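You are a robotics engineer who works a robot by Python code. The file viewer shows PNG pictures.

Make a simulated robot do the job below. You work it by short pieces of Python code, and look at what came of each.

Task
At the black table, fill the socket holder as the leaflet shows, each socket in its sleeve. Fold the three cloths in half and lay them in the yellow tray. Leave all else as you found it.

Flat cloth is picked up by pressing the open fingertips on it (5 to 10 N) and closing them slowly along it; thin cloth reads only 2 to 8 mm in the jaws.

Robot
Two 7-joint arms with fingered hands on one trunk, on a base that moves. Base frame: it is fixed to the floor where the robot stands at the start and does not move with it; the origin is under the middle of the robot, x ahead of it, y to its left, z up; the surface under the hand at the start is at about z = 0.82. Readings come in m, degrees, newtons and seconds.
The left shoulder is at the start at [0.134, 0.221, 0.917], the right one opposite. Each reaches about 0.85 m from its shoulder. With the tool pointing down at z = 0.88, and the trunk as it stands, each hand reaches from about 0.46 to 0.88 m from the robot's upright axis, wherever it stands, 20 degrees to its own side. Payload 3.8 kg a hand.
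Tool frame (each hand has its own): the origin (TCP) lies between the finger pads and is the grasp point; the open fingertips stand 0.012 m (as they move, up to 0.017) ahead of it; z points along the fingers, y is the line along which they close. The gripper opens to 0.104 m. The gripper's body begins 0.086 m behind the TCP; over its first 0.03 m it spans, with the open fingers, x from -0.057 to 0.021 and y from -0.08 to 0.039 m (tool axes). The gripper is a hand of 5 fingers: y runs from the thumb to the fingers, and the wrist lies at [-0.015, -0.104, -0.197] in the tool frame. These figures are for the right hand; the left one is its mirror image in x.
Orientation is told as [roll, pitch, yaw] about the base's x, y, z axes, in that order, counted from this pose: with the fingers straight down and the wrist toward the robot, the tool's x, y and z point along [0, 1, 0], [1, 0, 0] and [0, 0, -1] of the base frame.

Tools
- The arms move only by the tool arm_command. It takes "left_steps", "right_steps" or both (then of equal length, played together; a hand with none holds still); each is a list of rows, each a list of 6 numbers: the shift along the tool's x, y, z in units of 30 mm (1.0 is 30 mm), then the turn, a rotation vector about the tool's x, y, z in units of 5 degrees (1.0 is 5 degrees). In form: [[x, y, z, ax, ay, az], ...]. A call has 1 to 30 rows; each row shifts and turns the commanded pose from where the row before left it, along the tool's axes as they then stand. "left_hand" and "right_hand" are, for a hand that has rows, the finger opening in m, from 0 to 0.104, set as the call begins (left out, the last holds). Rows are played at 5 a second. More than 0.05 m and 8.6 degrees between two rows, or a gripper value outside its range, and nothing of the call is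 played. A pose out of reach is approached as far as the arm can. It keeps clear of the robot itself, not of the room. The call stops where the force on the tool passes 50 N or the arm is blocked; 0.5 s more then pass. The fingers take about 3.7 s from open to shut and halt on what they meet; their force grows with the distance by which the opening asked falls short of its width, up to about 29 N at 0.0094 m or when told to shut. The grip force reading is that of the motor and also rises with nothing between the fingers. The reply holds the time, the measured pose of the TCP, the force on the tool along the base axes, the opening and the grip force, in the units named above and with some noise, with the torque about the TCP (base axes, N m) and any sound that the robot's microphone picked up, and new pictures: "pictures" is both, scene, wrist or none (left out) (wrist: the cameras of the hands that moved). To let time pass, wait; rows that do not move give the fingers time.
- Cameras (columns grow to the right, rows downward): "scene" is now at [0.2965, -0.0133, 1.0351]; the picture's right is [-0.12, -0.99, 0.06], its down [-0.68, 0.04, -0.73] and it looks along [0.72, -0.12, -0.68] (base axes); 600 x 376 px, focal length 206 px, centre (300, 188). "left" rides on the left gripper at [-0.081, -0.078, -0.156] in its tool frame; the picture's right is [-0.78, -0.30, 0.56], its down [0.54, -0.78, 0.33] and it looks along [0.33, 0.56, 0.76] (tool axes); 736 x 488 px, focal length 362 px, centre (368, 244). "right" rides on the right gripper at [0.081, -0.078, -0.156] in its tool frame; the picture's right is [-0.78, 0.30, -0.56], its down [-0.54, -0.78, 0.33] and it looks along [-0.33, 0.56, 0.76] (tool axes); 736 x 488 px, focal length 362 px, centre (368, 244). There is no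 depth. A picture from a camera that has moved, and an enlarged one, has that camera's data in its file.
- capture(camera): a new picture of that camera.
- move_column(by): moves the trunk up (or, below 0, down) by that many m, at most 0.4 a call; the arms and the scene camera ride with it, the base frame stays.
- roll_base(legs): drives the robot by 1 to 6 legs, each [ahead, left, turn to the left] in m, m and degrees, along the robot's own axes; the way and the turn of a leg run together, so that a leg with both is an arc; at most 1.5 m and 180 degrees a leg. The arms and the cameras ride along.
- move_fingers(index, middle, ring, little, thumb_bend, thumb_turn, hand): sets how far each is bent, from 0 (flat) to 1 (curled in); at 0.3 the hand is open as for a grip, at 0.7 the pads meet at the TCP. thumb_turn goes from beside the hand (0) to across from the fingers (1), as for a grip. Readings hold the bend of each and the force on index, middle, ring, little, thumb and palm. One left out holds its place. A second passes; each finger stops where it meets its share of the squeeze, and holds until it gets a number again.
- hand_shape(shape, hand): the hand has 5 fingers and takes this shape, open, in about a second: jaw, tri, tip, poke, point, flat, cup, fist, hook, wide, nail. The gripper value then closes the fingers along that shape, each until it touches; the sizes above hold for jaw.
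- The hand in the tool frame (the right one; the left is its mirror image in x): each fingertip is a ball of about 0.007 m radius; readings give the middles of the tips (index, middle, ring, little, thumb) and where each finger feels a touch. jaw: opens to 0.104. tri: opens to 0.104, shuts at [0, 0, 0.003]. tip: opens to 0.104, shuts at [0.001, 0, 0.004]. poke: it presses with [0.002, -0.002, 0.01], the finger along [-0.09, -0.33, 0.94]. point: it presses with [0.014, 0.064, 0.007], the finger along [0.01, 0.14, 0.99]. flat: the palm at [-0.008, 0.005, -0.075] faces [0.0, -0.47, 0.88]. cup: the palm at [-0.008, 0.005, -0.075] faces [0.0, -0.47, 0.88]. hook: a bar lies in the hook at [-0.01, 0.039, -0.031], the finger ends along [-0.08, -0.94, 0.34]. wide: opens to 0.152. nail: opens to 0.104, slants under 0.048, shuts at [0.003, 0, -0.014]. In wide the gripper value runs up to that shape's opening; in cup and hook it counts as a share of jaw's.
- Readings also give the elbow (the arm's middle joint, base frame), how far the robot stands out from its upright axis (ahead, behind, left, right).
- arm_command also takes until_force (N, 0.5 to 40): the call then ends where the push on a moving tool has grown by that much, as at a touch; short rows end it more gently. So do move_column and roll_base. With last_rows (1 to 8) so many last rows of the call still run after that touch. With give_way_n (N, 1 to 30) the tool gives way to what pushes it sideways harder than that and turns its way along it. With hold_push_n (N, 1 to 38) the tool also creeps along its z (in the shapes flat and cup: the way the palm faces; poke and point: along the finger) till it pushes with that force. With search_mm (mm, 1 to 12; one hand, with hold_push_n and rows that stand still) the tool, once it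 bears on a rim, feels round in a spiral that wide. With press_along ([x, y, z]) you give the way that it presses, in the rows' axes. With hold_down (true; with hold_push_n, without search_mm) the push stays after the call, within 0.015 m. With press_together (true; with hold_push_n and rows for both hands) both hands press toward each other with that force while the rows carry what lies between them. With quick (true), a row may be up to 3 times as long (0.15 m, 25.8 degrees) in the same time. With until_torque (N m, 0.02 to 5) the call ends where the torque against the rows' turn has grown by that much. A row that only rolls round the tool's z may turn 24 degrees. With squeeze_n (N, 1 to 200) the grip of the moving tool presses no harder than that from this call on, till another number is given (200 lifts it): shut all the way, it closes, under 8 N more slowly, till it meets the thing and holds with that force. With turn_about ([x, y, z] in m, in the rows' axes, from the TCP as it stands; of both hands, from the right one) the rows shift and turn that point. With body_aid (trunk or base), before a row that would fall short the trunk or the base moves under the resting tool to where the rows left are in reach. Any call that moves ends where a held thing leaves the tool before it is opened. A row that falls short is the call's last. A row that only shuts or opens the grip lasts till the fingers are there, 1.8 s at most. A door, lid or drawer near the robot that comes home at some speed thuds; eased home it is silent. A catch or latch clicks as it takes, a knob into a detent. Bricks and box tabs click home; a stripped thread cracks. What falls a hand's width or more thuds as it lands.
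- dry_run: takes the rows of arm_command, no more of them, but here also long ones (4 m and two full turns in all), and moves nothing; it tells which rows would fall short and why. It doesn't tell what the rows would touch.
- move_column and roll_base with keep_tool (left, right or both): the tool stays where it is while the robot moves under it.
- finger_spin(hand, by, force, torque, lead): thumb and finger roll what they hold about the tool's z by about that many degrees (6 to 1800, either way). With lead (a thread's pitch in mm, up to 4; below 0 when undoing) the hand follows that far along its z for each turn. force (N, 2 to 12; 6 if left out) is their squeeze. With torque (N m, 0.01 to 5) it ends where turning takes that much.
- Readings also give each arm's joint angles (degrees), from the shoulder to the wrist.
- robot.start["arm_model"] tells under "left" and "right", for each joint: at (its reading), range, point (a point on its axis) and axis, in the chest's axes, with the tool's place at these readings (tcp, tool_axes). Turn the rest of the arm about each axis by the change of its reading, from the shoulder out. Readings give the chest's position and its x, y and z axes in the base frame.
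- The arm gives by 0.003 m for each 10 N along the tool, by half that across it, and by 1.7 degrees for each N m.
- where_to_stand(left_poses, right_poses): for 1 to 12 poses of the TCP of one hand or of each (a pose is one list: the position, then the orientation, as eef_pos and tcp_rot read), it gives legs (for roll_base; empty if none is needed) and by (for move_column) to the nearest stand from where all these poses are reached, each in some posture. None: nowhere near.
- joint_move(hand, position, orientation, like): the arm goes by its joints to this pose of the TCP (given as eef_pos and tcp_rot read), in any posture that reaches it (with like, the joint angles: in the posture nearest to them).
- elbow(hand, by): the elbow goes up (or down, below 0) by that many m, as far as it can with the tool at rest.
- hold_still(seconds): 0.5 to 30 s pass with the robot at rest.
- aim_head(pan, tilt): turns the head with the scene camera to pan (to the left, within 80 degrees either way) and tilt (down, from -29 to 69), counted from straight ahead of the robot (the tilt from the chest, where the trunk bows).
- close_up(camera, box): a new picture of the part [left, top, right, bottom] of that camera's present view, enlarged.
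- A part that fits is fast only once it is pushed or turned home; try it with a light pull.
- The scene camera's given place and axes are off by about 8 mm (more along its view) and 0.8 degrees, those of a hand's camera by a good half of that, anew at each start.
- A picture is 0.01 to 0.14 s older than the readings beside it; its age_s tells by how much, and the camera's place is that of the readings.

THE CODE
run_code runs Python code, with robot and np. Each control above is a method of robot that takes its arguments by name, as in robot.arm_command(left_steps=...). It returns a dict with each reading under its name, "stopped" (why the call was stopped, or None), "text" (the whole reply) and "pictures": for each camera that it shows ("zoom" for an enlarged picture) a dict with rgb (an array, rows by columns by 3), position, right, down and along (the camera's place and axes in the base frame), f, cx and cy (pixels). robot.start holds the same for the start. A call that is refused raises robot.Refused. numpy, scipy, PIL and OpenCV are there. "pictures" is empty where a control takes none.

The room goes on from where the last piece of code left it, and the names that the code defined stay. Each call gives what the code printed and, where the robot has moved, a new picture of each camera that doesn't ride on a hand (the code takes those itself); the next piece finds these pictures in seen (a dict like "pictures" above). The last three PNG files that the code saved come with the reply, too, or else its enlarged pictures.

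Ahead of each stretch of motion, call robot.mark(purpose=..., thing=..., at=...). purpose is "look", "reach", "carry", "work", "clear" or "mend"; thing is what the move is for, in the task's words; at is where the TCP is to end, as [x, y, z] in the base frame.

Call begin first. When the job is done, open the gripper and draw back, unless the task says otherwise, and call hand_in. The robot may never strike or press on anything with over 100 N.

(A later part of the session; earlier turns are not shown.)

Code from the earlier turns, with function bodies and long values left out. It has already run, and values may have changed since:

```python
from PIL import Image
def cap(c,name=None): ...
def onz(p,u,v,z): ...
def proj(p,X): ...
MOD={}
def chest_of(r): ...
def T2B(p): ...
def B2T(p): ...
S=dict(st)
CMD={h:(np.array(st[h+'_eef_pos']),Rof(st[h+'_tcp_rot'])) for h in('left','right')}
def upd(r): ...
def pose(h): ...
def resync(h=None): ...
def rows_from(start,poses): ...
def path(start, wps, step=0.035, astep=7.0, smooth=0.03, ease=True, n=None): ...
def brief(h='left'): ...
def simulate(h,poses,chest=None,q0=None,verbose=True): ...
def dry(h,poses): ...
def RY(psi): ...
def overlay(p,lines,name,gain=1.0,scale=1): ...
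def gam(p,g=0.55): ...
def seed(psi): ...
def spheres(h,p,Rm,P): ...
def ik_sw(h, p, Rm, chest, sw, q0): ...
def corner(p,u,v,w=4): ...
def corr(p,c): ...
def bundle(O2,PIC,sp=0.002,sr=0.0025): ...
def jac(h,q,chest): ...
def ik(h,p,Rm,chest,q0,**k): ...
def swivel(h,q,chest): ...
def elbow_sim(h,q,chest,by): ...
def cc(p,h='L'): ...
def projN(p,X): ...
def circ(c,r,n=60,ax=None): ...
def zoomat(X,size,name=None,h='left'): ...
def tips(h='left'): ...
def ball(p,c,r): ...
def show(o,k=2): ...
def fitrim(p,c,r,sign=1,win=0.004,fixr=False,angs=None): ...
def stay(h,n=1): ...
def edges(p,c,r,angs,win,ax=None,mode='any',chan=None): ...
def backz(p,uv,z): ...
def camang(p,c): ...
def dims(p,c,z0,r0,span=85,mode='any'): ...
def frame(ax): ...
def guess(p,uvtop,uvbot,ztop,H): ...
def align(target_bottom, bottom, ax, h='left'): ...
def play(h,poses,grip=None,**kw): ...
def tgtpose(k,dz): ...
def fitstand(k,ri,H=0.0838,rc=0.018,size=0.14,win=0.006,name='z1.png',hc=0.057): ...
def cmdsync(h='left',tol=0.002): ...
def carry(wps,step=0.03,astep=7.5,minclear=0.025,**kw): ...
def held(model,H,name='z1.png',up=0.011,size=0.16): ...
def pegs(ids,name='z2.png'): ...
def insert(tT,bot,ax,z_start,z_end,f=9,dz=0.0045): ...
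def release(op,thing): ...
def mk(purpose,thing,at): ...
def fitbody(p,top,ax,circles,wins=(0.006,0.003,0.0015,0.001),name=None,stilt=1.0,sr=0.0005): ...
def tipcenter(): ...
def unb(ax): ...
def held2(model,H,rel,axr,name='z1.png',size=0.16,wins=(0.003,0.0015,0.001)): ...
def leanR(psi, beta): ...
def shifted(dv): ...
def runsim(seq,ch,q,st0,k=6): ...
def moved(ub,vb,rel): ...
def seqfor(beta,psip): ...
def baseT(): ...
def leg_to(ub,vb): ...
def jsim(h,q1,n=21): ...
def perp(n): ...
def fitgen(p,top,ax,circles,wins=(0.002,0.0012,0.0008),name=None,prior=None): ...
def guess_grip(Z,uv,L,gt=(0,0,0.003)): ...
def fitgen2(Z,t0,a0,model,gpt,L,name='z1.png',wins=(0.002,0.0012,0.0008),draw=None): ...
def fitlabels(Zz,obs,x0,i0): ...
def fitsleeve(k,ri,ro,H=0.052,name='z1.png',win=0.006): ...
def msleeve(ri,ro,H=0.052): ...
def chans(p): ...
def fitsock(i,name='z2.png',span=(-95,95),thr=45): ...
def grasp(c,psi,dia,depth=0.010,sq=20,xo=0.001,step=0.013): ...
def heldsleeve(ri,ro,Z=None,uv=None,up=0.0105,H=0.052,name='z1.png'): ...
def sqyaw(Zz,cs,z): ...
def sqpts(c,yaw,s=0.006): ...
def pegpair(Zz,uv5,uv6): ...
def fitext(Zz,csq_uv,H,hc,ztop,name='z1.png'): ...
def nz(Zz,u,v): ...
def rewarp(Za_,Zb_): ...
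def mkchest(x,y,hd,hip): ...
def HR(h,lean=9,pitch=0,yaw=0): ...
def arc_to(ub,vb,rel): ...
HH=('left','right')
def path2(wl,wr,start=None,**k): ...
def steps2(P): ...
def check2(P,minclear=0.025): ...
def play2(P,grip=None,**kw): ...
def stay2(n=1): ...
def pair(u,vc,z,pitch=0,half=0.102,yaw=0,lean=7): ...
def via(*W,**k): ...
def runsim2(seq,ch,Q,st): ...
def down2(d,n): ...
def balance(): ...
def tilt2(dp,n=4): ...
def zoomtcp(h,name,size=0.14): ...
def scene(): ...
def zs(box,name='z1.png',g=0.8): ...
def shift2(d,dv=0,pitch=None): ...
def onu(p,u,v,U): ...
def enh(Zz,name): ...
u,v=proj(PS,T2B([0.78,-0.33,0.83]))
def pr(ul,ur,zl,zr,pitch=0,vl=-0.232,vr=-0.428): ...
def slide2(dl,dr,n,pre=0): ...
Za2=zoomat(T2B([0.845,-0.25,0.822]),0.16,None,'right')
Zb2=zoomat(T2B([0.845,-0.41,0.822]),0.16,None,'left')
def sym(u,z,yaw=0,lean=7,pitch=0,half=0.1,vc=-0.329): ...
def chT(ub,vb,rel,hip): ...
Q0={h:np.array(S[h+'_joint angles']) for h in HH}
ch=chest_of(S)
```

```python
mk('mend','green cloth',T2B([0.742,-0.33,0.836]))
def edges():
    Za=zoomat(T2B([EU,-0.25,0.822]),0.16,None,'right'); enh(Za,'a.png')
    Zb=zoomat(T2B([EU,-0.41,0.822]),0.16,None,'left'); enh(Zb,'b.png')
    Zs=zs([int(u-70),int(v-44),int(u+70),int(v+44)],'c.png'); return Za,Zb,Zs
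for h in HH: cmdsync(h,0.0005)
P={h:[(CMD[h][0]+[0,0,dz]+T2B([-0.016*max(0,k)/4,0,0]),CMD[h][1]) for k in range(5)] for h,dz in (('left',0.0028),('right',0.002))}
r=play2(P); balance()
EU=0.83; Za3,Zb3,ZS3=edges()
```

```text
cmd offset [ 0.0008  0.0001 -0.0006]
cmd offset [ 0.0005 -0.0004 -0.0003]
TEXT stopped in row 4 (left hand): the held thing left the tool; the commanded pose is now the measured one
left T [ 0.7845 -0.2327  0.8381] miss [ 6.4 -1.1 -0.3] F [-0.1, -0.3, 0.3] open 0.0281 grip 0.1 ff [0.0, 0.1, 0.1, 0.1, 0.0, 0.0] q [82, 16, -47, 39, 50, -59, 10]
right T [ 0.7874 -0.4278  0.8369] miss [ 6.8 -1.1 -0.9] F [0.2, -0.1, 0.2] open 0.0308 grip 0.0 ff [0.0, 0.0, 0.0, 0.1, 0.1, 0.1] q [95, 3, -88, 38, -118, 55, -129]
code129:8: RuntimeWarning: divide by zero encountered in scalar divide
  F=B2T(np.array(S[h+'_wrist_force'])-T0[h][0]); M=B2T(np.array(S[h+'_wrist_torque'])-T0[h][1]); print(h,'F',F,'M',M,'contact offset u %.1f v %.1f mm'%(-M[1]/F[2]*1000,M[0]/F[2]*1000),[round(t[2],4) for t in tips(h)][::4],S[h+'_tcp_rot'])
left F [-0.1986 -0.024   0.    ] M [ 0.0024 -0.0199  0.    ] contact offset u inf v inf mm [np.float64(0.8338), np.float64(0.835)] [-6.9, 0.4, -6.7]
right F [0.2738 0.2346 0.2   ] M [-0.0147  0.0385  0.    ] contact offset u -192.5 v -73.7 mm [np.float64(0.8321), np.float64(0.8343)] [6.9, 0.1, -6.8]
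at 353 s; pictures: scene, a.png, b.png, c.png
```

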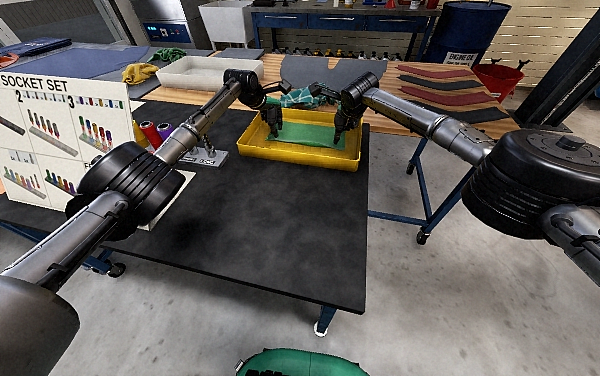

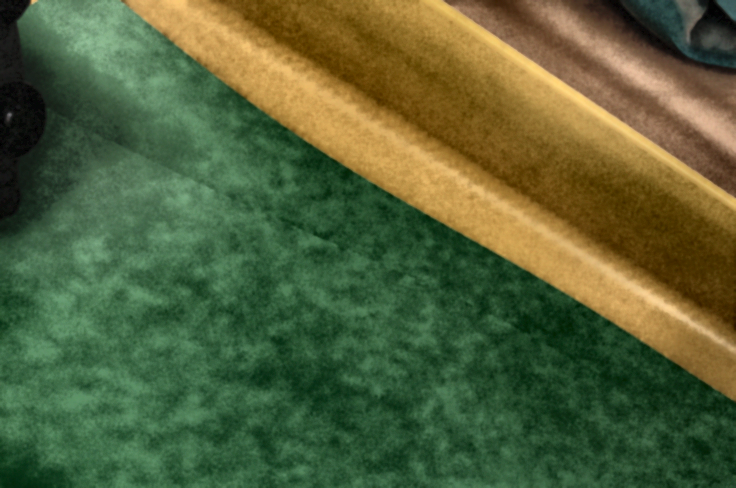

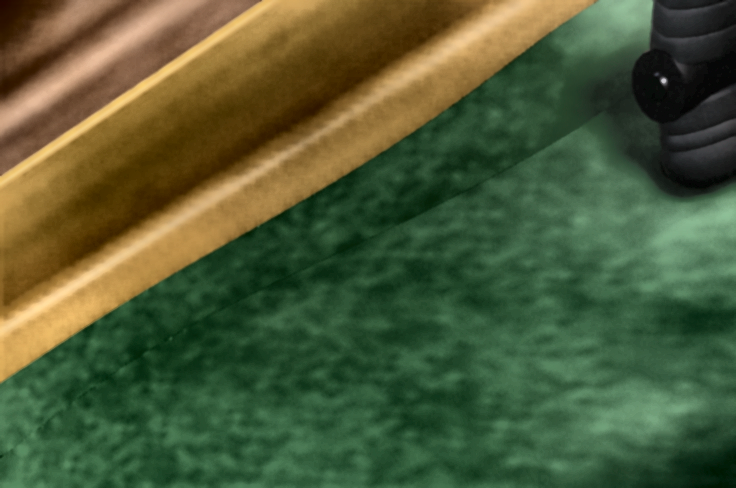

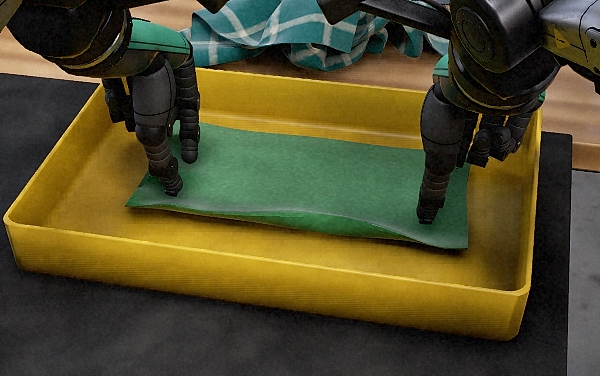

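```python
def E(Z,pts,z): return [np.round(B2T(onz(Z,*q,z))[:2],4).tolist() for q in pts]
print('2 up',E(Za2,[(50,152),(130,188),(325,272)],.824),'lo',E(Za2,[(82,0),(230,122),(500,282)],.821))
print('3 up',E(Za3,[(100,138),(335,244)],.824),'lo',E(Za3,[(125,0),(260,115),(500,254)],.821))
print('2 up',E(Zb2,[(630,128),(400,252),(160,375)],.824),'lo',E(Zb2,[(645,2),(400,173),(180,297)],.821))
print('3 up',E(Zb3,[(600,115),(400,222),(170,338)],.824),'lo',E(Zb3,[(595,2),(400,142),(180,272)],.821))
print(E(ZS3,[(125,206),(467,249),(300,232)],0.822))
```

```text
2 up [[0.8331, -0.2303], [0.835, -0.2444], [0.8409, -0.2815]] lo [[0.8743, -0.2045], [0.866, -0.243], [0.8662, -0.3091]]
3 up [[0.834, -0.2341], [0.8408, -0.2808]] lo [[0.8738, -0.2093], [0.865, -0.247], [0.8666, -0.3079]]
2 up [[0.8394, -0.4264], [0.8422, -0.3802], [0.8471, -0.325]] lo [[0.869, -0.4521], [0.8641, -0.3944], [0.8673, -0.3404]]
3 up [[0.8385, -0.4266], [0.8416, -0.3849], [0.8477, -0.3306]] lo [[0.8697, -0.4488], [0.865, -0.3999], [0.8673, -0.3431]]
[[0.7461, -0.197], [0.7444, -0.4612], [0.7404, -0.3377]]
at 353 s; pictures: none, as the robot has not moved
```

```python
for h in HH: cmdsync(h,0.0005)
W1={'left':(T2B([0.7845,-0.2327,0.8345]),HR('left',7,-0.3,0)),'right':(T2B([0.7874,-0.4278,0.8345]),HR('right',7,-0.3,0))}
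W2={h:(W1[h][0]+T2B([-0.056,0,0]),W1[h][1]) for h in HH}
P2=via(W2,start=W1,step=0.008)
P={h:[W1[h]]*2+P2[h] for h in HH}
r=play2(P); balance()
EU=0.79; Za4,Zb4,ZS4=edges()
```

```text
cmd offset [-0.0005  0.0002  0.0001]
cmd offset [-0.0006 -0.0001  0.0005]
left T [ 0.7287 -0.2328  0.8357] miss [ 0.1 -0.2  1.2] F [0.5, -0.7, 1.8] open 0.0311 grip 0.1 ff [0.0, 0.0, 0.0, 0.1, 0.0, 0.0] q [72, 29, -46, 67, 48, -66, 21]
right T [ 0.7322 -0.4275  0.837 ] miss [0.8 0.2 2.5] F [1.0, -0.5, 4.4] open 0.0289 grip 0.0 ff [0.0, 0.0, 0.0, 0.0, 0.1, 0.1] q [96, 15, -91, 65, -125, 61, -113]
left F [ 0.4452 -0.349   1.5   ] M [0.0262 0.0334 0.01  ] contact offset u -22.3 v 17.5 mm [np.float64(0.8314), np.float64(0.8322)] [-7.1, 0.4, -6.7]
right F [ 1.1161 -0.0664  4.4   ] M [0.0015 0.0707 0.02  ] contact offset u -16.1 v 0.3 mm [np.float64(0.8332), np.float64(0.8343)] [7.0, -0.2, -6.8]
at 356 s; pictures: scene, a.png, b.png, c.png
```

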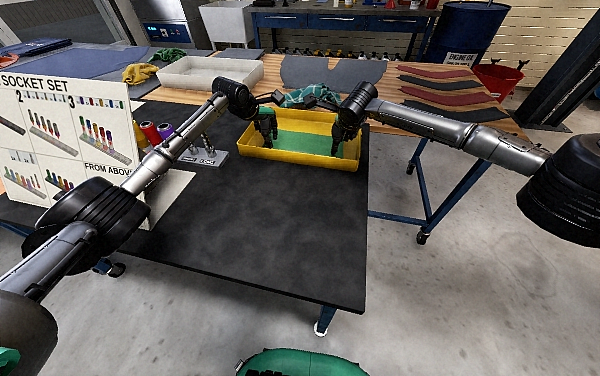

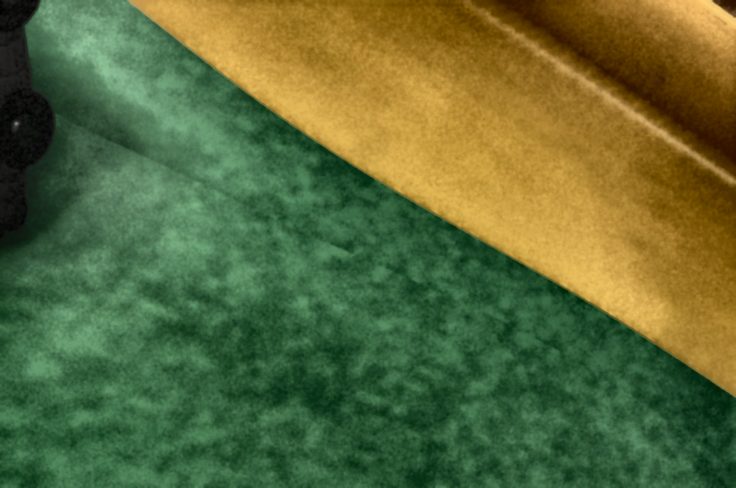

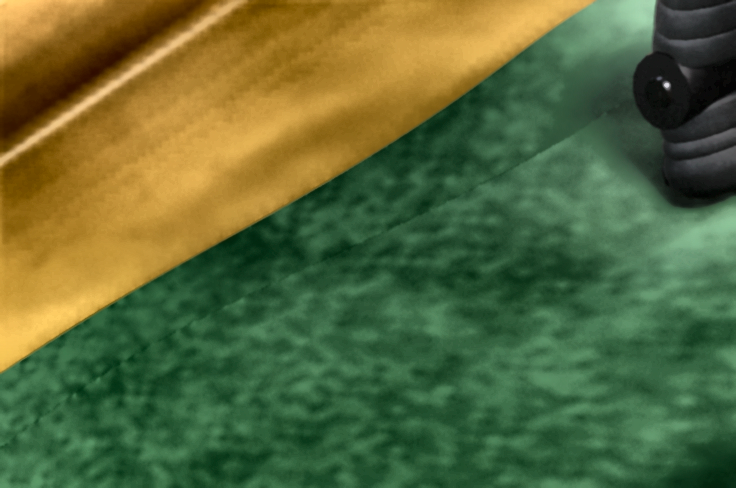

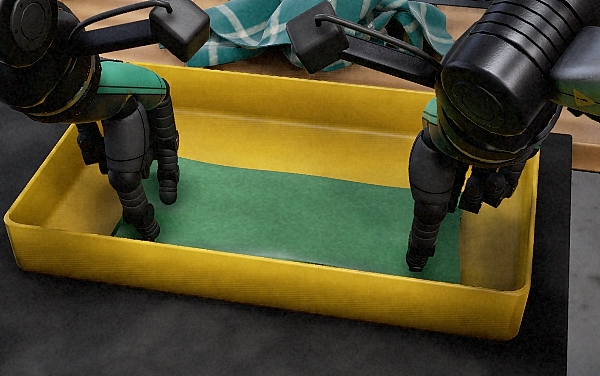

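```python
print('up',E(Za4,[(100,137),(350,253)],.824),'lo',E(Za4,[(130,0),(260,102),(500,250)],.821))
print('up',E(Zb4,[(605,114),(400,226)],.824),'lo',E(Zb4,[(595,2),(400,137),(180,264)],.821))
mk('mend','green cloth',T2B([0.792,-0.326,0.834]))
VC=-0.326; H2=0.095
P=via(sym(0.735,0.862,5,3,0,H2,VC),sym(0.765,0.868,35,-20,0,H2,VC),sym(0.790,0.858,62,-39,0,H2,VC),sym(0.791,0.843,65,-40,0,H2,VC),step=0.02,smooth=0.01)
if check2(P):
    r=play2(P,grip=0.04)
    for h in HH: print(h,[np.round(B2T(t),4).tolist() for t in tips(h)][::4])
    PL=cc(cap('left'),'L'); PR=cc(cap('right'),'R'); enh(PL,'a.png'); enh(PR,'b.png'); ZS5=zs([int(u-70),int(v-44),int(u+70),int(v+44)],'c.png')
```

```text
up [[0.78, -0.2314], [0.7863, -0.2792]] lo [[0.8188, -0.2081], [0.8129, -0.2411], [0.8121, -0.3002]]
up [[0.7811, -0.4278], [0.7835, -0.3872]] lo [[0.8112, -0.4484], [0.8079, -0.4031], [0.8108, -0.3502]]
sim n 14 maxerr 0.0mm 0.0deg min clear 47 at row 13 sphere 23 qend [ 75.  27. -52.  58.  68. -45. -68.]
sim n 14 maxerr 0.0mm 0.0deg min clear 294 at row 3 sphere 11 qend [ 114.    4. -132.   57. -106.   22. -171.]
['every row is in reach']
left T [ 0.7911 -0.231   0.842 ] miss [ 0.1 -0.  -1. ] F [0.0, -0.4, -0.2] open 0.0405 grip 0.0 ff [0.0, 0.0, 0.0, 0.0, 0.0, 0.0] q [75, 28, -53, 58, 68, -44, -68]
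right T [ 0.791  -0.4207  0.8393] miss [ 0.   0.3 -3.7] F [-0.1, -0.3, -0.2] open 0.0416 grip 0.0 ff [0.0, 0.1, 0.0, 0.1, 0.0, 0.0] q [113, 4, -132, 57, -105, 22, -173]
left [[0.8046, -0.2544, 0.8389], [0.7812, -0.2044, 0.8404]]
right [[0.8042, -0.3979, 0.8357], [0.7806, -0.4469, 0.8369]]
at 359 s; pictures: scene, a.png, b.png, c.png
```

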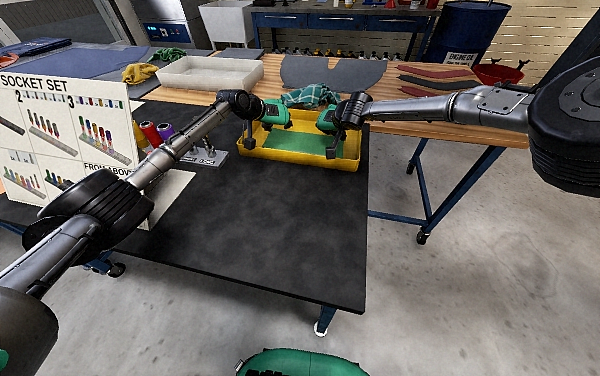

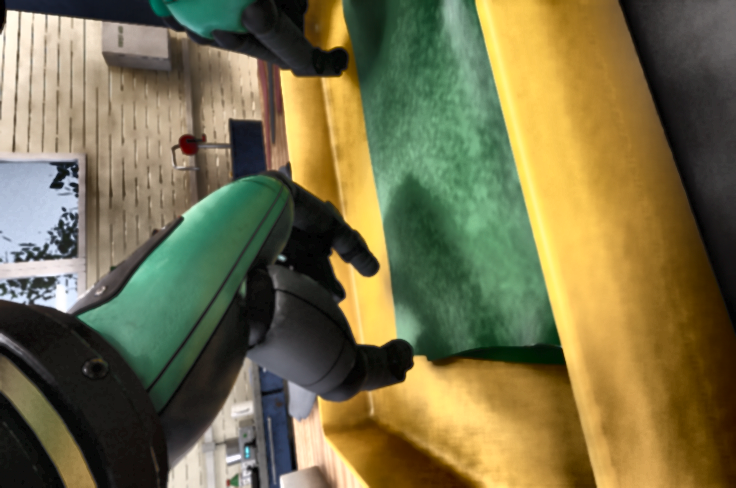

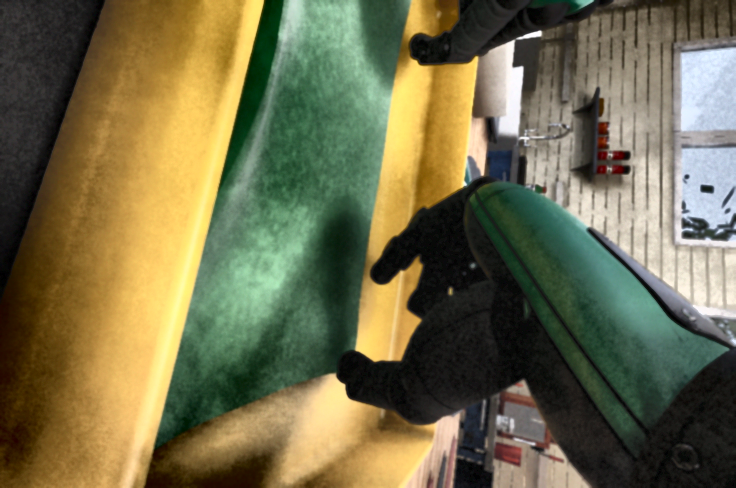

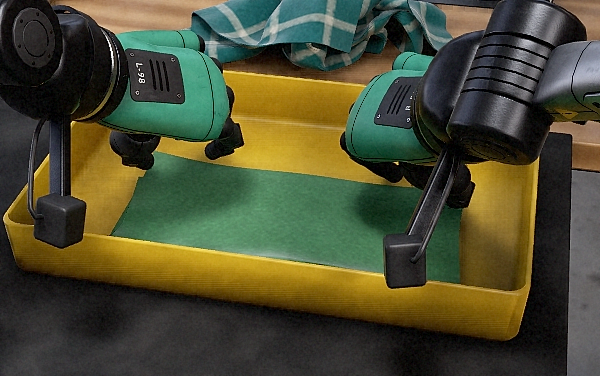

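```python
from PIL import ImageDraw
def ov(Z,name,lines=(),pts=(),g=0.7):
    im=Image.fromarray(np.asarray(gam(Z,g)['rgb']).copy()); d=ImageDraw.Draw(im)
    for L,c in lines: d.line([tuple(proj(Z,T2B(x))) for x in L],fill=c,width=1)
    for x,c in pts:
        a,b=proj(Z,T2B(x)); d.ellipse([a-3,b-3,a+3,b+3],outline=c)
    im.save(name)
UP=[[0.777,-0.195,.824],[0.78,-0.2314,.824],[0.7863,-0.2792,.824],[0.7835,-0.3872,.824],[0.7811,-0.4278,.824],[0.781,-0.453,.824]]
LO=[[0.82,-0.198,.821],[0.8129,-0.2411,.821],[0.8121,-0.3,.821],[0.8079,-0.4031,.821],[0.8112,-0.453,.821]]
TP=[]
for h in HH:
    for t in tips(h)[::4]:
        t=B2T(t); TP+=[(t,'red'),([t[0],t[1],0.822],'yellow')]
PS=scene()
for nm,X in (('a.png',[0.79,-0.23,0.83]),('b.png',[0.79,-0.42,0.83])):
    u0,v0=proj(PS,T2B(X)); Z=zs([int(u0-28),int(v0-17),int(u0+28),int(v0+18)],nm); ov(Z,nm,[(UP,'cyan'),(LO,'magenta')],TP,0.6)
Z=zoomat(T2B([0.79,-0.23,0.825]),0.1,None,'left'); ov(Z,'c.png',[(UP,'cyan'),(LO,'magenta')],TP,0.6)
```

```text
at 359 s; pictures: a.png, b.png, c.png
```

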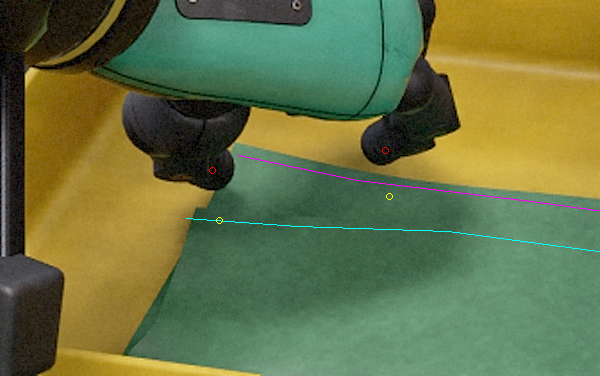

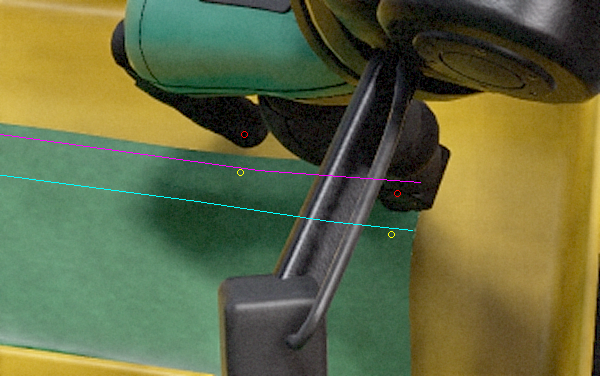

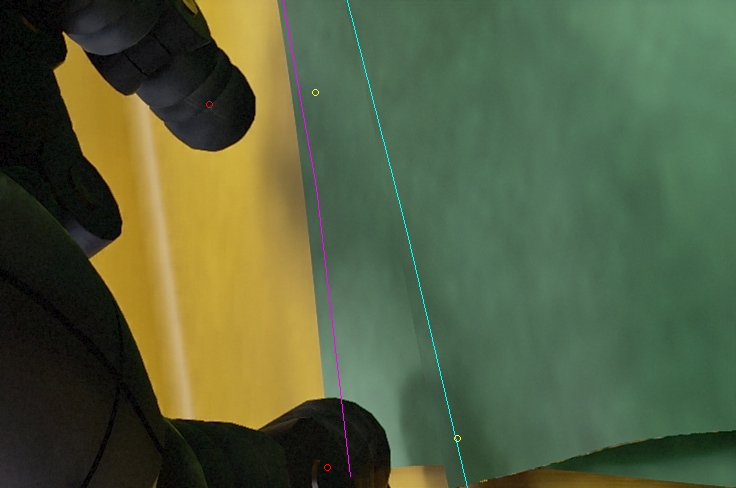

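```python
T0={h:(np.array(S[h+'_wrist_force']),np.array(S[h+'_wrist_torque'])) for h in HH}
for h in HH: cmdsync(h,0.001)
W1={'left':(T2B([0.7925,-0.2335,0.8365]),HR('left',-40,0.8,-65)),'right':(T2B([0.7925,-0.4195,0.8385]),HR('right',-40,0.8,63))}
P={h:[W1[h]]*10 for h in HH}
r=play2({h:[W1[h]]*2 for h in HH})
r=play2(stay2(10),hold_push_n=7)
def balance2():
    for h in HH:
        F=np.array(S[h+'_wrist_force'])-T0[h][0]; M=np.array(S[h+'_wrist_torque'])-T0[h][1]; y=pose(h)[1][:,1].copy(); y[2]=0; y/=np.linalg.norm(y); ax=np.cross(y,[0,0,1])
        print(h,'F',B2T(F),'offset toward index %.1f mm'%(M@ax/max(F[2],0.1)*1000),[np.round(B2T(t),4).tolist() for t in tips(h)][::4])
balance2()
```

```text
cmd offset [-0.0004 -0.0008  0.001 ]
left T [ 0.7926 -0.2339  0.8364] miss [ 0.1 -0.4 -0.1] F [0.0, -0.5, 0.2] open 0.0405 grip 0.1 ff [0.1, 0.0, 0.0, 0.0, 0.0, 0.1] q [74, 27, -53, 58, 68, -43, -67]
right T [ 0.7926 -0.4194  0.838 ] miss [ 0.1  0.1 -0.5] F [0.1, -0.1, 0.5] open 0.0416 grip 0.2 ff [0.0, 0.0, 0.0, 0.1, 0.0, 0.0] q [112, 4, -130, 57, -112, 24, -166]
left T [ 0.7986 -0.2317  0.8337] miss [ 6.2  1.4 -2.7] F [-0.9, -1.2, 7.6] open 0.04 grip 0.0 ff [0.0, 0.0, 0.0, 0.0, 8.3, 0.0] q [75, 25, -53, 54, 68, -42, -70]
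right T [ 0.7981 -0.4223  0.8338] miss [ 5.1 -3.5 -4.2] F [0.4, 0.6, 7.0] open 0.0378 grip 0.1 ff [0.1, 0.0, 0.0, 0.0, 0.8, 0.0] q [110, 3, -130, 54, -110, 23, -170]
left F [-0.7974 -0.9023  7.8   ] offset toward index -24.7 mm [[0.8124, -0.255, 0.8308], [0.7896, -0.2056, 0.8313]]
right F [0.3883 0.9536 7.2   ] offset toward index -34.3 mm [[0.8123, -0.3999, 0.8307], [0.7876, -0.4485, 0.8325]]
at 363 s; pictures: scene
```

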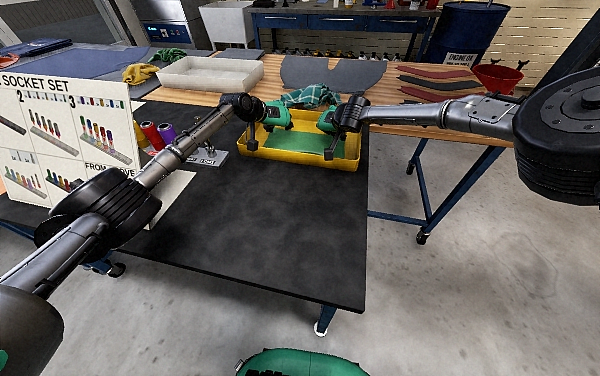

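```python
print([l for l in r['text'].split('\n') if 'touch' in l or 'tcp_rot' in l])
Z=zoomat(T2B([0.798,-0.228,0.83]),0.12,None,'left'); Image.fromarray(np.rot90(np.asarray(gam(Z,0.5)['rgb']),-1)).save('a.png')
Z=zoomat(T2B([0.798,-0.424,0.83]),0.12,None,'right'); Image.fromarray(np.rot90(np.asarray(gam(Z,0.5)['rgb']),1)).save('b.png')
u0,v0=proj(PS,T2B([0.79,-0.23,0.83])); Z=zs([int(u0-28),int(v0-17),int(u0+28),int(v0+18)],'c.png',0.55)
```

```text
['left_tcp_rot: [40.6, -0.5, -71.6]', 'left_touch: [-, -, -, -, [-0.0024, -0.0311, 0.0113]]', 'right_tcp_rot: [-40.3, -0.7, 56.1]', 'right_touch: [-, -, -, -, [0.0029, -0.0305, 0.0122]]']
at 363 s; pictures: a.png, b.png, c.png
```

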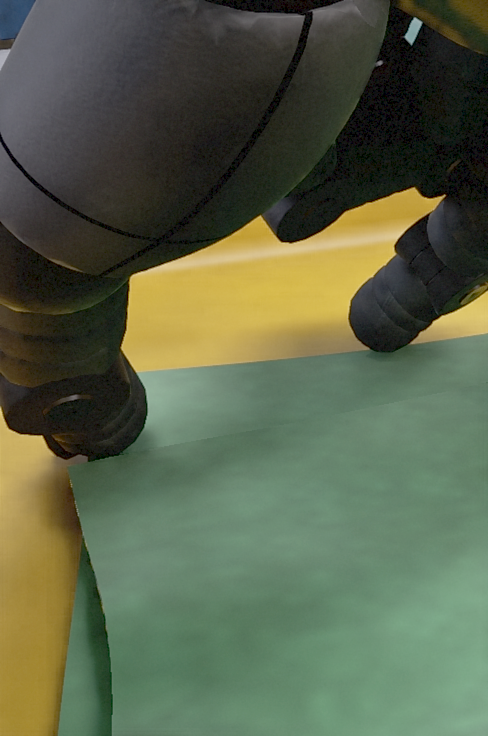

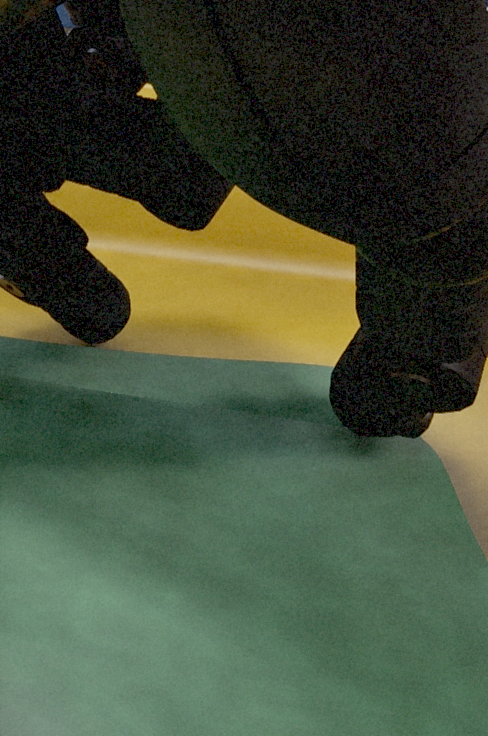

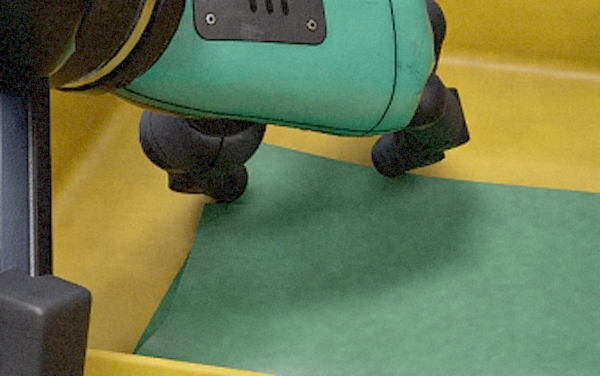

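```python
for h in HH: cmdsync(h,0.001)
def Wz(z): return {'left':(T2B([0.7955,-0.2390,z]),HR('left',-40,-1.0,-71)),'right':(T2B([0.7930,-0.4150,z+0.0003]),HR('right',-40,-2.2,63))}
Wu={h:(pose(h)[0]+[0,0,0.006],CMD[h][1]) for h in HH}
P={h:[Wu[h],Wz(0.840)[h],Wz(0.839)[h],Wz(0.836)[h],Wz(0.8335)[h],Wz(0.8315)[h],Wz(0.8315)[h]] for h in HH}
if check2(P):
    r=play2(P); balance2()
    print([l for l in r['text'].split('\n') if 'touch' in l or 'tcp_rot' in l])
def hz(size=0.12):
    Z1=zoomat(pose('left')[0],size,None,'left'); Image.fromarray(np.rot90(np.asarray(gam(Z1,0.5)['rgb']),-1)).save('a.png')
    Z2=zoomat(pose('right')[0],size,None,'right'); Image.fromarray(np.rot90(np.asarray(gam(Z2,0.5)['rgb']),1)).save('b.png')
hz()
u0,v0=proj(PS,T2B([0.79,-0.23,0.83])); Z=zs([int(u0-28),int(v0-17),int(u0+28),int(v0+18)],'c.png',0.55)
```

```text
cmd offset [ 0.0003  0.0013 -0.0055]
cmd offset [ 0.0013 -0.0005 -0.004 ]
sim n 7 maxerr 0.0mm 0.0deg min clear 50 at row 0 sphere 23 qend [ 76.  24. -51.  51.  75. -46. -81.]
sim n 7 maxerr 12.4mm 1.6deg min clear 347 at row 1 sphere 11 qend [ 117.   -6. -146.   53.  -90.   18. -171.]
['every row is in reach']
left T [ 0.7952 -0.2397  0.8333] miss [-0.4 -0.7  1.8] F [0.3, -1.0, 3.4] open 0.0389 grip 0.1 ff [1.1, 0.0, 0.1, 0.0, 1.1, 0.0] q [76, 24, -51, 51, 75, -47, -81]
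right T [ 0.7931 -0.4146  0.8336] miss [0.1 0.4 1.8] F [0.4, -0.1, 4.6] open 0.0429 grip 0.9 ff [3.9, 0.0, 0.1, 0.1, 0.0, 0.0] q [115, -3, -141, 52, -95, 20, -172]
left F [ 0.3699 -0.5596  3.6   ] offset toward index -6.6 mm [[0.8062, -0.2643, 0.8298], [0.7891, -0.2127, 0.8315]]
right F [0.4724 0.2586 4.8   ] offset toward index 11.0 mm [[0.808, -0.3901, 0.8314], [0.7811, -0.4407, 0.8326]]
['left_tcp_rot: [39.7, 0.8, -78.1]', 'left_touch: [[-0.0026, 0.028, 0.0115], -, -, -, [-0.0015, -0.0322, 0.0122]]', 'right_tcp_rot: [-39.8, 1.7, 56.1]', 'right_touch: [[0.0021, 0.0304, 0.0115], -, -, -, -]']
at 366 s; pictures: scene, a.png, b.png, c.png
```

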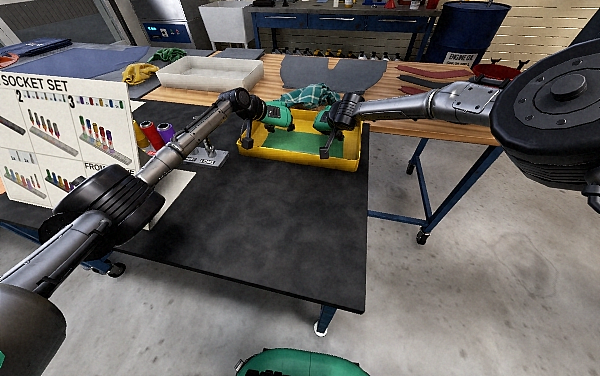

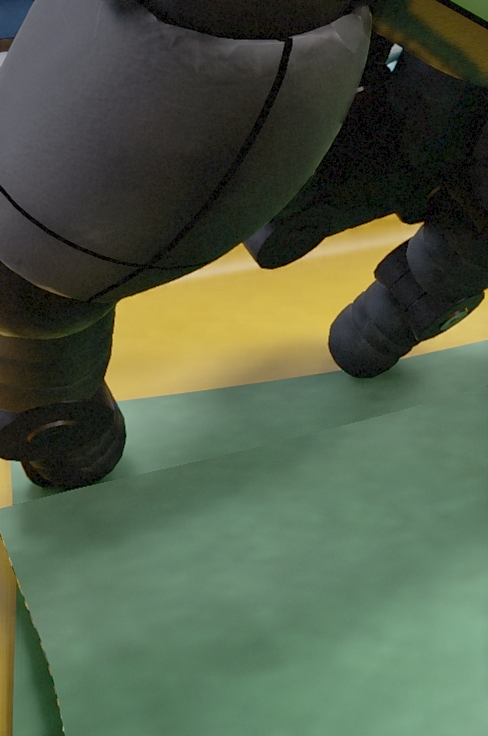

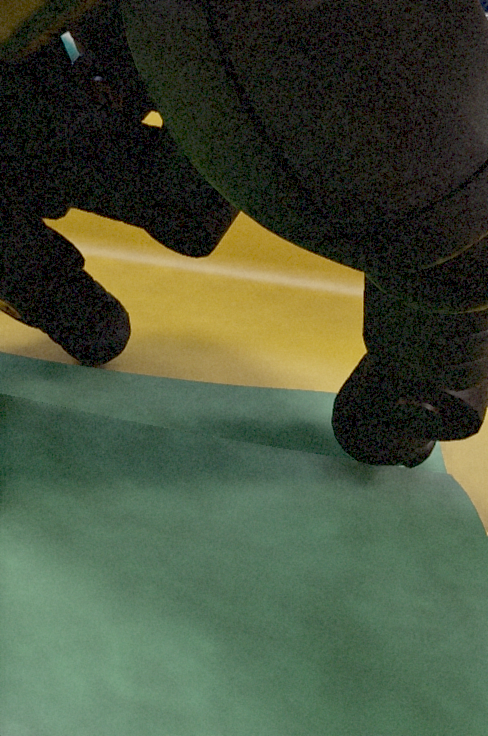

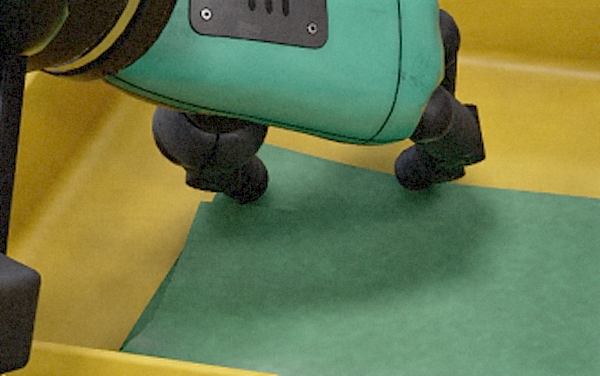

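```python
B0={'left':(T2B([0.7955,-0.2390,0.8315]),HR('left',-40,-1.2,-71)),'right':(T2B([0.7930,-0.4150,0.8318]),HR('right',-40,-1.9,63))}
for h in HH: cmdsync(h,0.0005)
P={h:[(B0[h][0]+[0,0,-0.002]+T2B([0,-s*0.012*min(1,max(0,k-1)/8),0]),B0[h][1]) for k in range(14)] for h,s in (('left',1),('right',-1))}
r=play2(P,grip=0.0,squeeze_n=7.5); balance2(); hz()
u0,v0=proj(PS,T2B([0.79,-0.23,0.83])); Z=zs([int(u0-28),int(v0-17),int(u0+28),int(v0+18)],'c.png',0.55)
```

```text
cmd offset [ 0.0004  0.0007 -0.0017]
cmd offset [-0.0002 -0.0002 -0.0017]
TEXT stopped in row 8 (right hand): the held thing left the tool; the commanded pose is now the measured one
left T [ 0.7966 -0.2487  0.8341] miss [1.4 2.2 4.6] F [-0.6, -0.6, 2.4] open 0.0 grip 3.2 ff [0.0, 0.0, 0.0, 0.1, 0.0, 0.1] q [76, 24, -52, 52, 74, -46, -80]
right T [ 0.7937 -0.4061  0.8333] miss [ 0.4 -3.2  3.5] F [0.3, 0.3, 2.6] open 0.0132 grip 7.6 ff [3.6, 0.1, 0.1, 0.0, 0.0, 0.0] q [115, -6, -144, 50, -92, 19, -172]
left F [-0.5716 -0.2706  2.6   ] offset toward index 25.6 mm [[0.8014, -0.2536, 0.8297], [0.7979, -0.2428, 0.8316]]
right F [0.325  0.6437 2.8   ] offset toward index 7.0 mm [[0.7971, -0.3993, 0.8304], [0.79, -0.4105, 0.833]]
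at 369 s; pictures: scene, a.png, b.png, c.png
```

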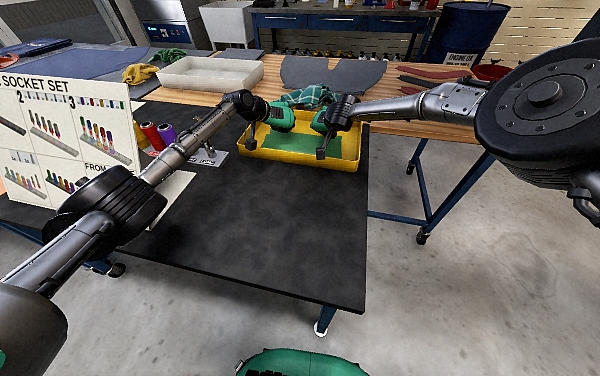

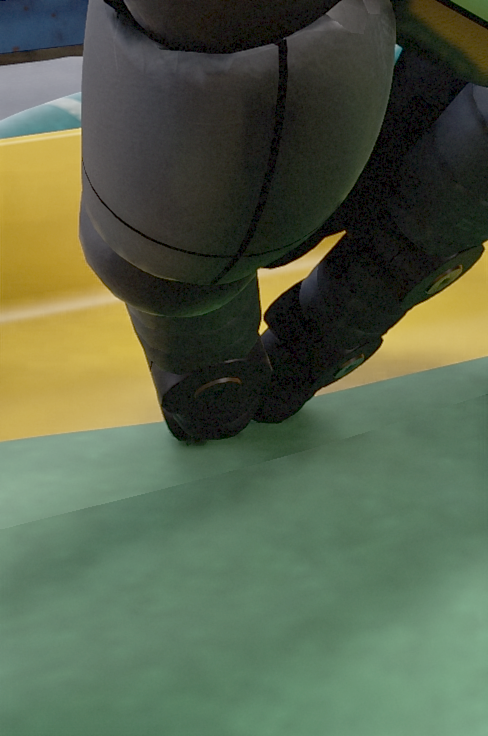

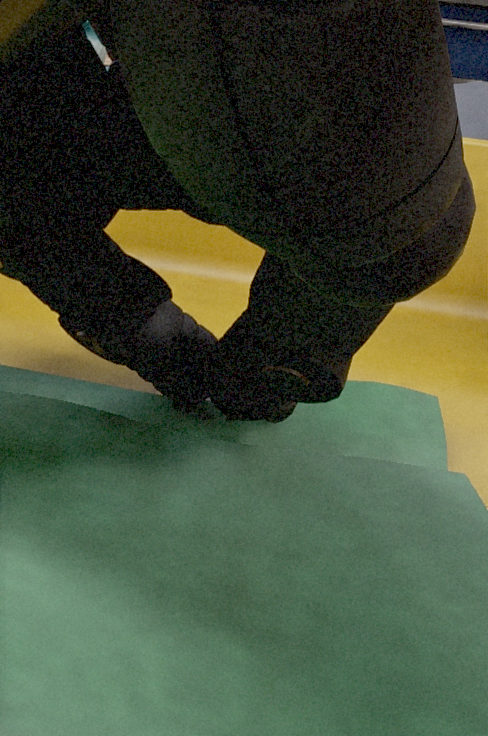

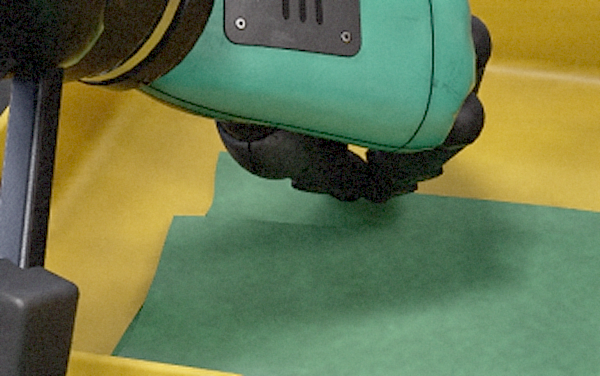

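```python
mk('mend','green cloth',T2B([0.786,-0.326,0.845]))
for h in HH: cmdsync(h,0.001)
Wu={h:(pose(h)[0]+[0,0,0.008],CMD[h][1]) for h in HH}
P0={h:[Wu[h]]*2 for h in HH}
P1=via(sym(0.785,0.862,45,-25,0,0.09,VC),sym(0.783,0.862,10,0,0,0.099,VC),sym(0.784,0.850,0,7,-2,0.100,VC),start=Wu,step=0.02,smooth=0.01)
P={h:P0[h]+P1[h] for h in HH}
if check2(P):
    r=play2(P,grip=0.027,squeeze_n=12)
    for h in HH: print(h,[np.round(B2T(t),4).tolist() for t in tips(h)][::4],S[h+'_bend'],S[h+'_fingertips'][::4])
    EU=0.795; Za5,Zb5,ZS5=edges()
```

```text
cmd offset [-0.0023 -0.0011  0.0026]
cmd offset [ 0.0002 -0.001  -0.0013]
sim n 16 maxerr 0.0mm 0.0deg min clear 52 at row 0 sphere 23 qend [ 86.  15. -50.  34.  54. -60.   7.]
sim n 16 maxerr 3.2mm 0.2deg min clear 310 at row 9 sphere 11 qend [ 107.   -1. -122.   35.  -82.   47. -130.]
['every row is in reach']
left T [ 0.7863 -0.2244  0.8468] miss [ 2.5  1.4 -3.2] F [-0.1, -0.3, -0.1] open 0.0243 grip 0.1 ff [0.0, 0.1, 0.0, 0.0, 0.1, 0.0] q [87, 14, -49, 32, 54, -60, 6]
right T [ 0.7854 -0.4266  0.8493] miss [ 1.4 -0.8 -0.7] F [0.1, -0.3, 0.0] open 0.0262 grip 0.1 ff [0.1, 0.0, 0.0, 0.0, 0.1, 0.0] q [106, 0, -116, 36, -90, 48, -129]
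left [[0.8069, -0.2241, 0.8418], [0.7644, -0.2245, 0.8445]] [0.58, 0.93, 0.95, 0.96, 0.61, 1.0] [[0.0008, 0.0207, 0.0041], [0.0002, -0.0218, 0.0032]]
right [[0.8065, -0.4264, 0.8448], [0.7637, -0.4269, 0.8471]] [0.58, 0.93, 0.95, 0.97, 0.6, 1.0] [[-0.0004, 0.0211, 0.004], [-0.0004, -0.0217, 0.0026]]
at 373 s; pictures: scene, a.png, b.png, c.png
```

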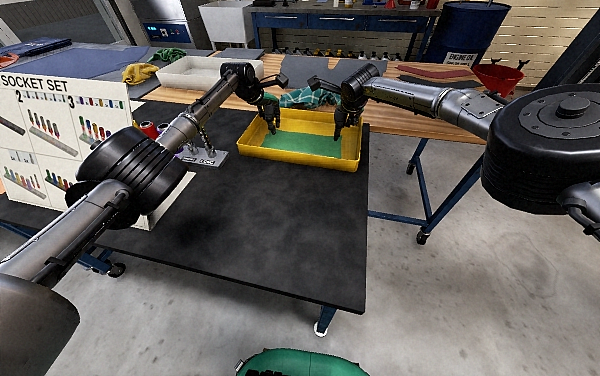

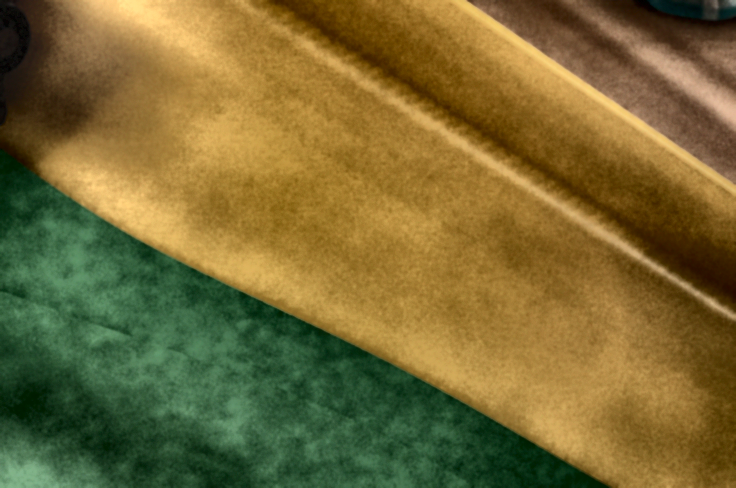

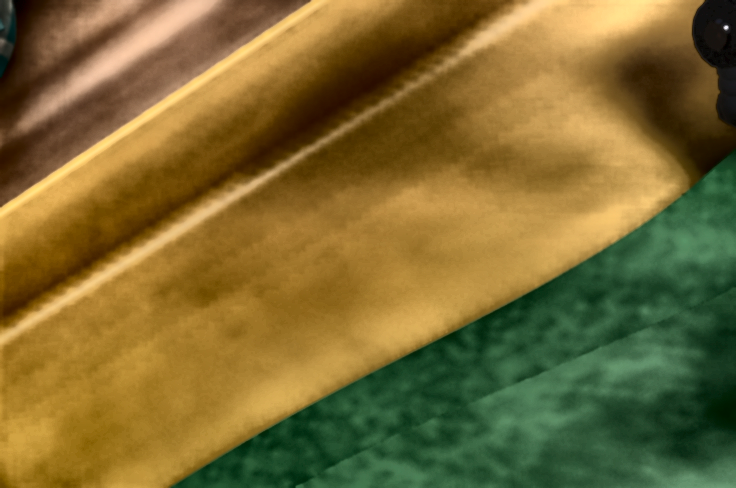

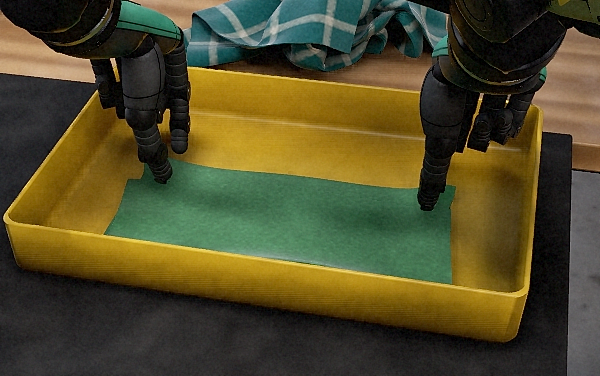

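```python
print('R cam up',E(Za5,[(5,293),(125,335)],.825),'lo',E(Za5,[(2,150),(120,230),(400,365)],.823))
print('L cam up',E(Zb5,[(730,290),(500,388),(300,484)],.825),'lo',E(Zb5,[(733,153),(600,250),(400,358)],.823))
PS=scene()
TP=[]
for h in HH:
    for t in tips(h)[::4]:
        t=B2T(t); TP+=[(t,'red'),([t[0],t[1],0.824],'yellow')]
ZZ={}
for nm,X in (('a.png',[0.78,-0.235,0.83]),('b.png',[0.78,-0.42,0.83])):
    u0,v0=proj(PS,T2B(X)); Z=zs([int(u0-28),int(v0-17),int(u0+28),int(v0+18)],nm); ov(Z,nm,[],TP,0.6); ZZ[nm]=Z
Z=zoomat(T2B([0.785,-0.226,0.825]),0.12,None,'left'); ov(Z,'c.png',[],TP,0.6); ZZ['c']=Z
```

```text
R cam up [[0.7786, -0.2517], [0.7822, -0.2725]] lo [[0.8074, -0.2278], [0.804, -0.2549], [0.8078, -0.3183]]
L cam up [[0.783, -0.4029], [0.7878, -0.3587], [0.7901, -0.3123]] lo [[0.8117, -0.4266], [0.8068, -0.3946], [0.8076, -0.3483]]
at 373 s; pictures: a.png, b.png, c.png
```

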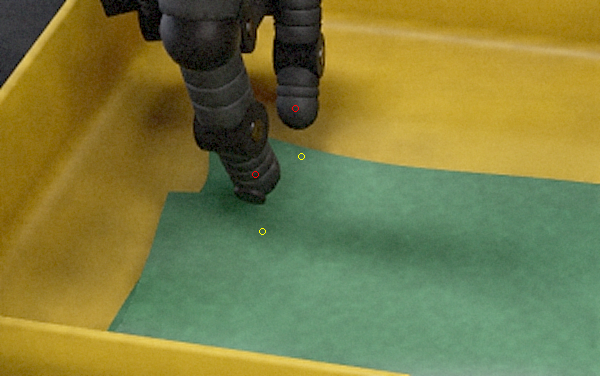

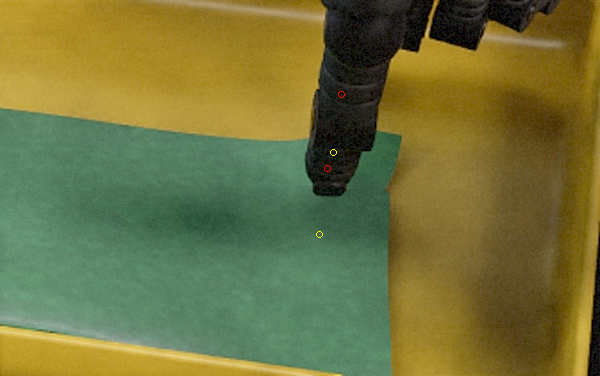

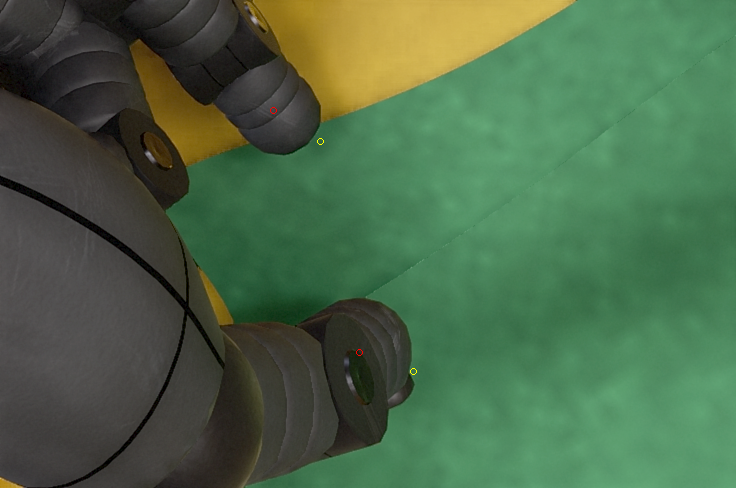

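```python
T0={h:(np.array(S[h+'_wrist_force']),np.array(S[h+'_wrist_torque'])) for h in HH}
for h in HH: cmdsync(h,0.001)
W={'left':(T2B([0.7848,-0.2245,0.8335]),HR('left',7,-1.0,0)),'right':(T2B([0.7848,-0.4266,0.8340]),HR('right',7,-1.0,0))}
P=via(W,step=0.004)
P={h:P[h]+[W[h]] for h in HH}
r=play2(P); balance2(); print([l for l in r['text'].split('\n') if 'touch' in l or 'tcp_rot' in l or 'bend' in l])
def hz0(size=0.13):
    Z1=zoomat(pose('left')[0]+T2B([0,-0.015,-0.01]),size,None,'left'); enh(Z1,'a.png')
    Z2=zoomat(pose('right')[0]+T2B([0,0.015,-0.01]),size,None,'right'); enh(Z2,'b.png')
    return Z1,Z2,zs([int(u-70),int(v-44),int(u+70),int(v+44)],'c.png')
Z6=hz0()
```

```text
cmd offset [-0.0005 -0.0005  0.001 ]
cmd offset [-0.0008  0.0005  0.001 ]
left T [ 0.7846 -0.2246  0.8358] miss [-0.2 -0.   2.3] F [-0.9, 0.3, 6.1] open 0.0297 grip 7.5 ff [0.0, 0.1, 0.1, 0.1, 0.0, 0.0] q [84, 16, -49, 36, 53, -58, 8]
right T [ 0.7843 -0.4268  0.8358] miss [-0.6 -0.1  1.8] F [0.4, -0.5, 3.5] open 0.0262 grip 0.0 ff [0.0, 0.0, 0.0, 0.1, 0.0, 0.1] q [104, 0, -116, 36, -90, 47, -128]
left F [-0.8663  0.4995  6.2   ] offset toward index -22.6 mm [[0.8055, -0.2253, 0.8334], [0.7634, -0.225, 0.8327]]
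right F [ 0.3219 -0.1625  3.5   ] offset toward index -11.0 mm [[0.8053, -0.4266, 0.8313], [0.7629, -0.4267, 0.8337]]
['left_tcp_rot: [-7.2, 0.9, -6.7]', 'left_bend: [0.59, 0.93, 0.95, 0.96, 0.59, 1.0]', 'right_tcp_rot: [7.3, 1.3, -6.8]', 'right_bend: [0.59, 0.93, 0.95, 0.97, 0.6, 1.0]']
at 375 s; pictures: scene, a.png, b.png, c.png
```

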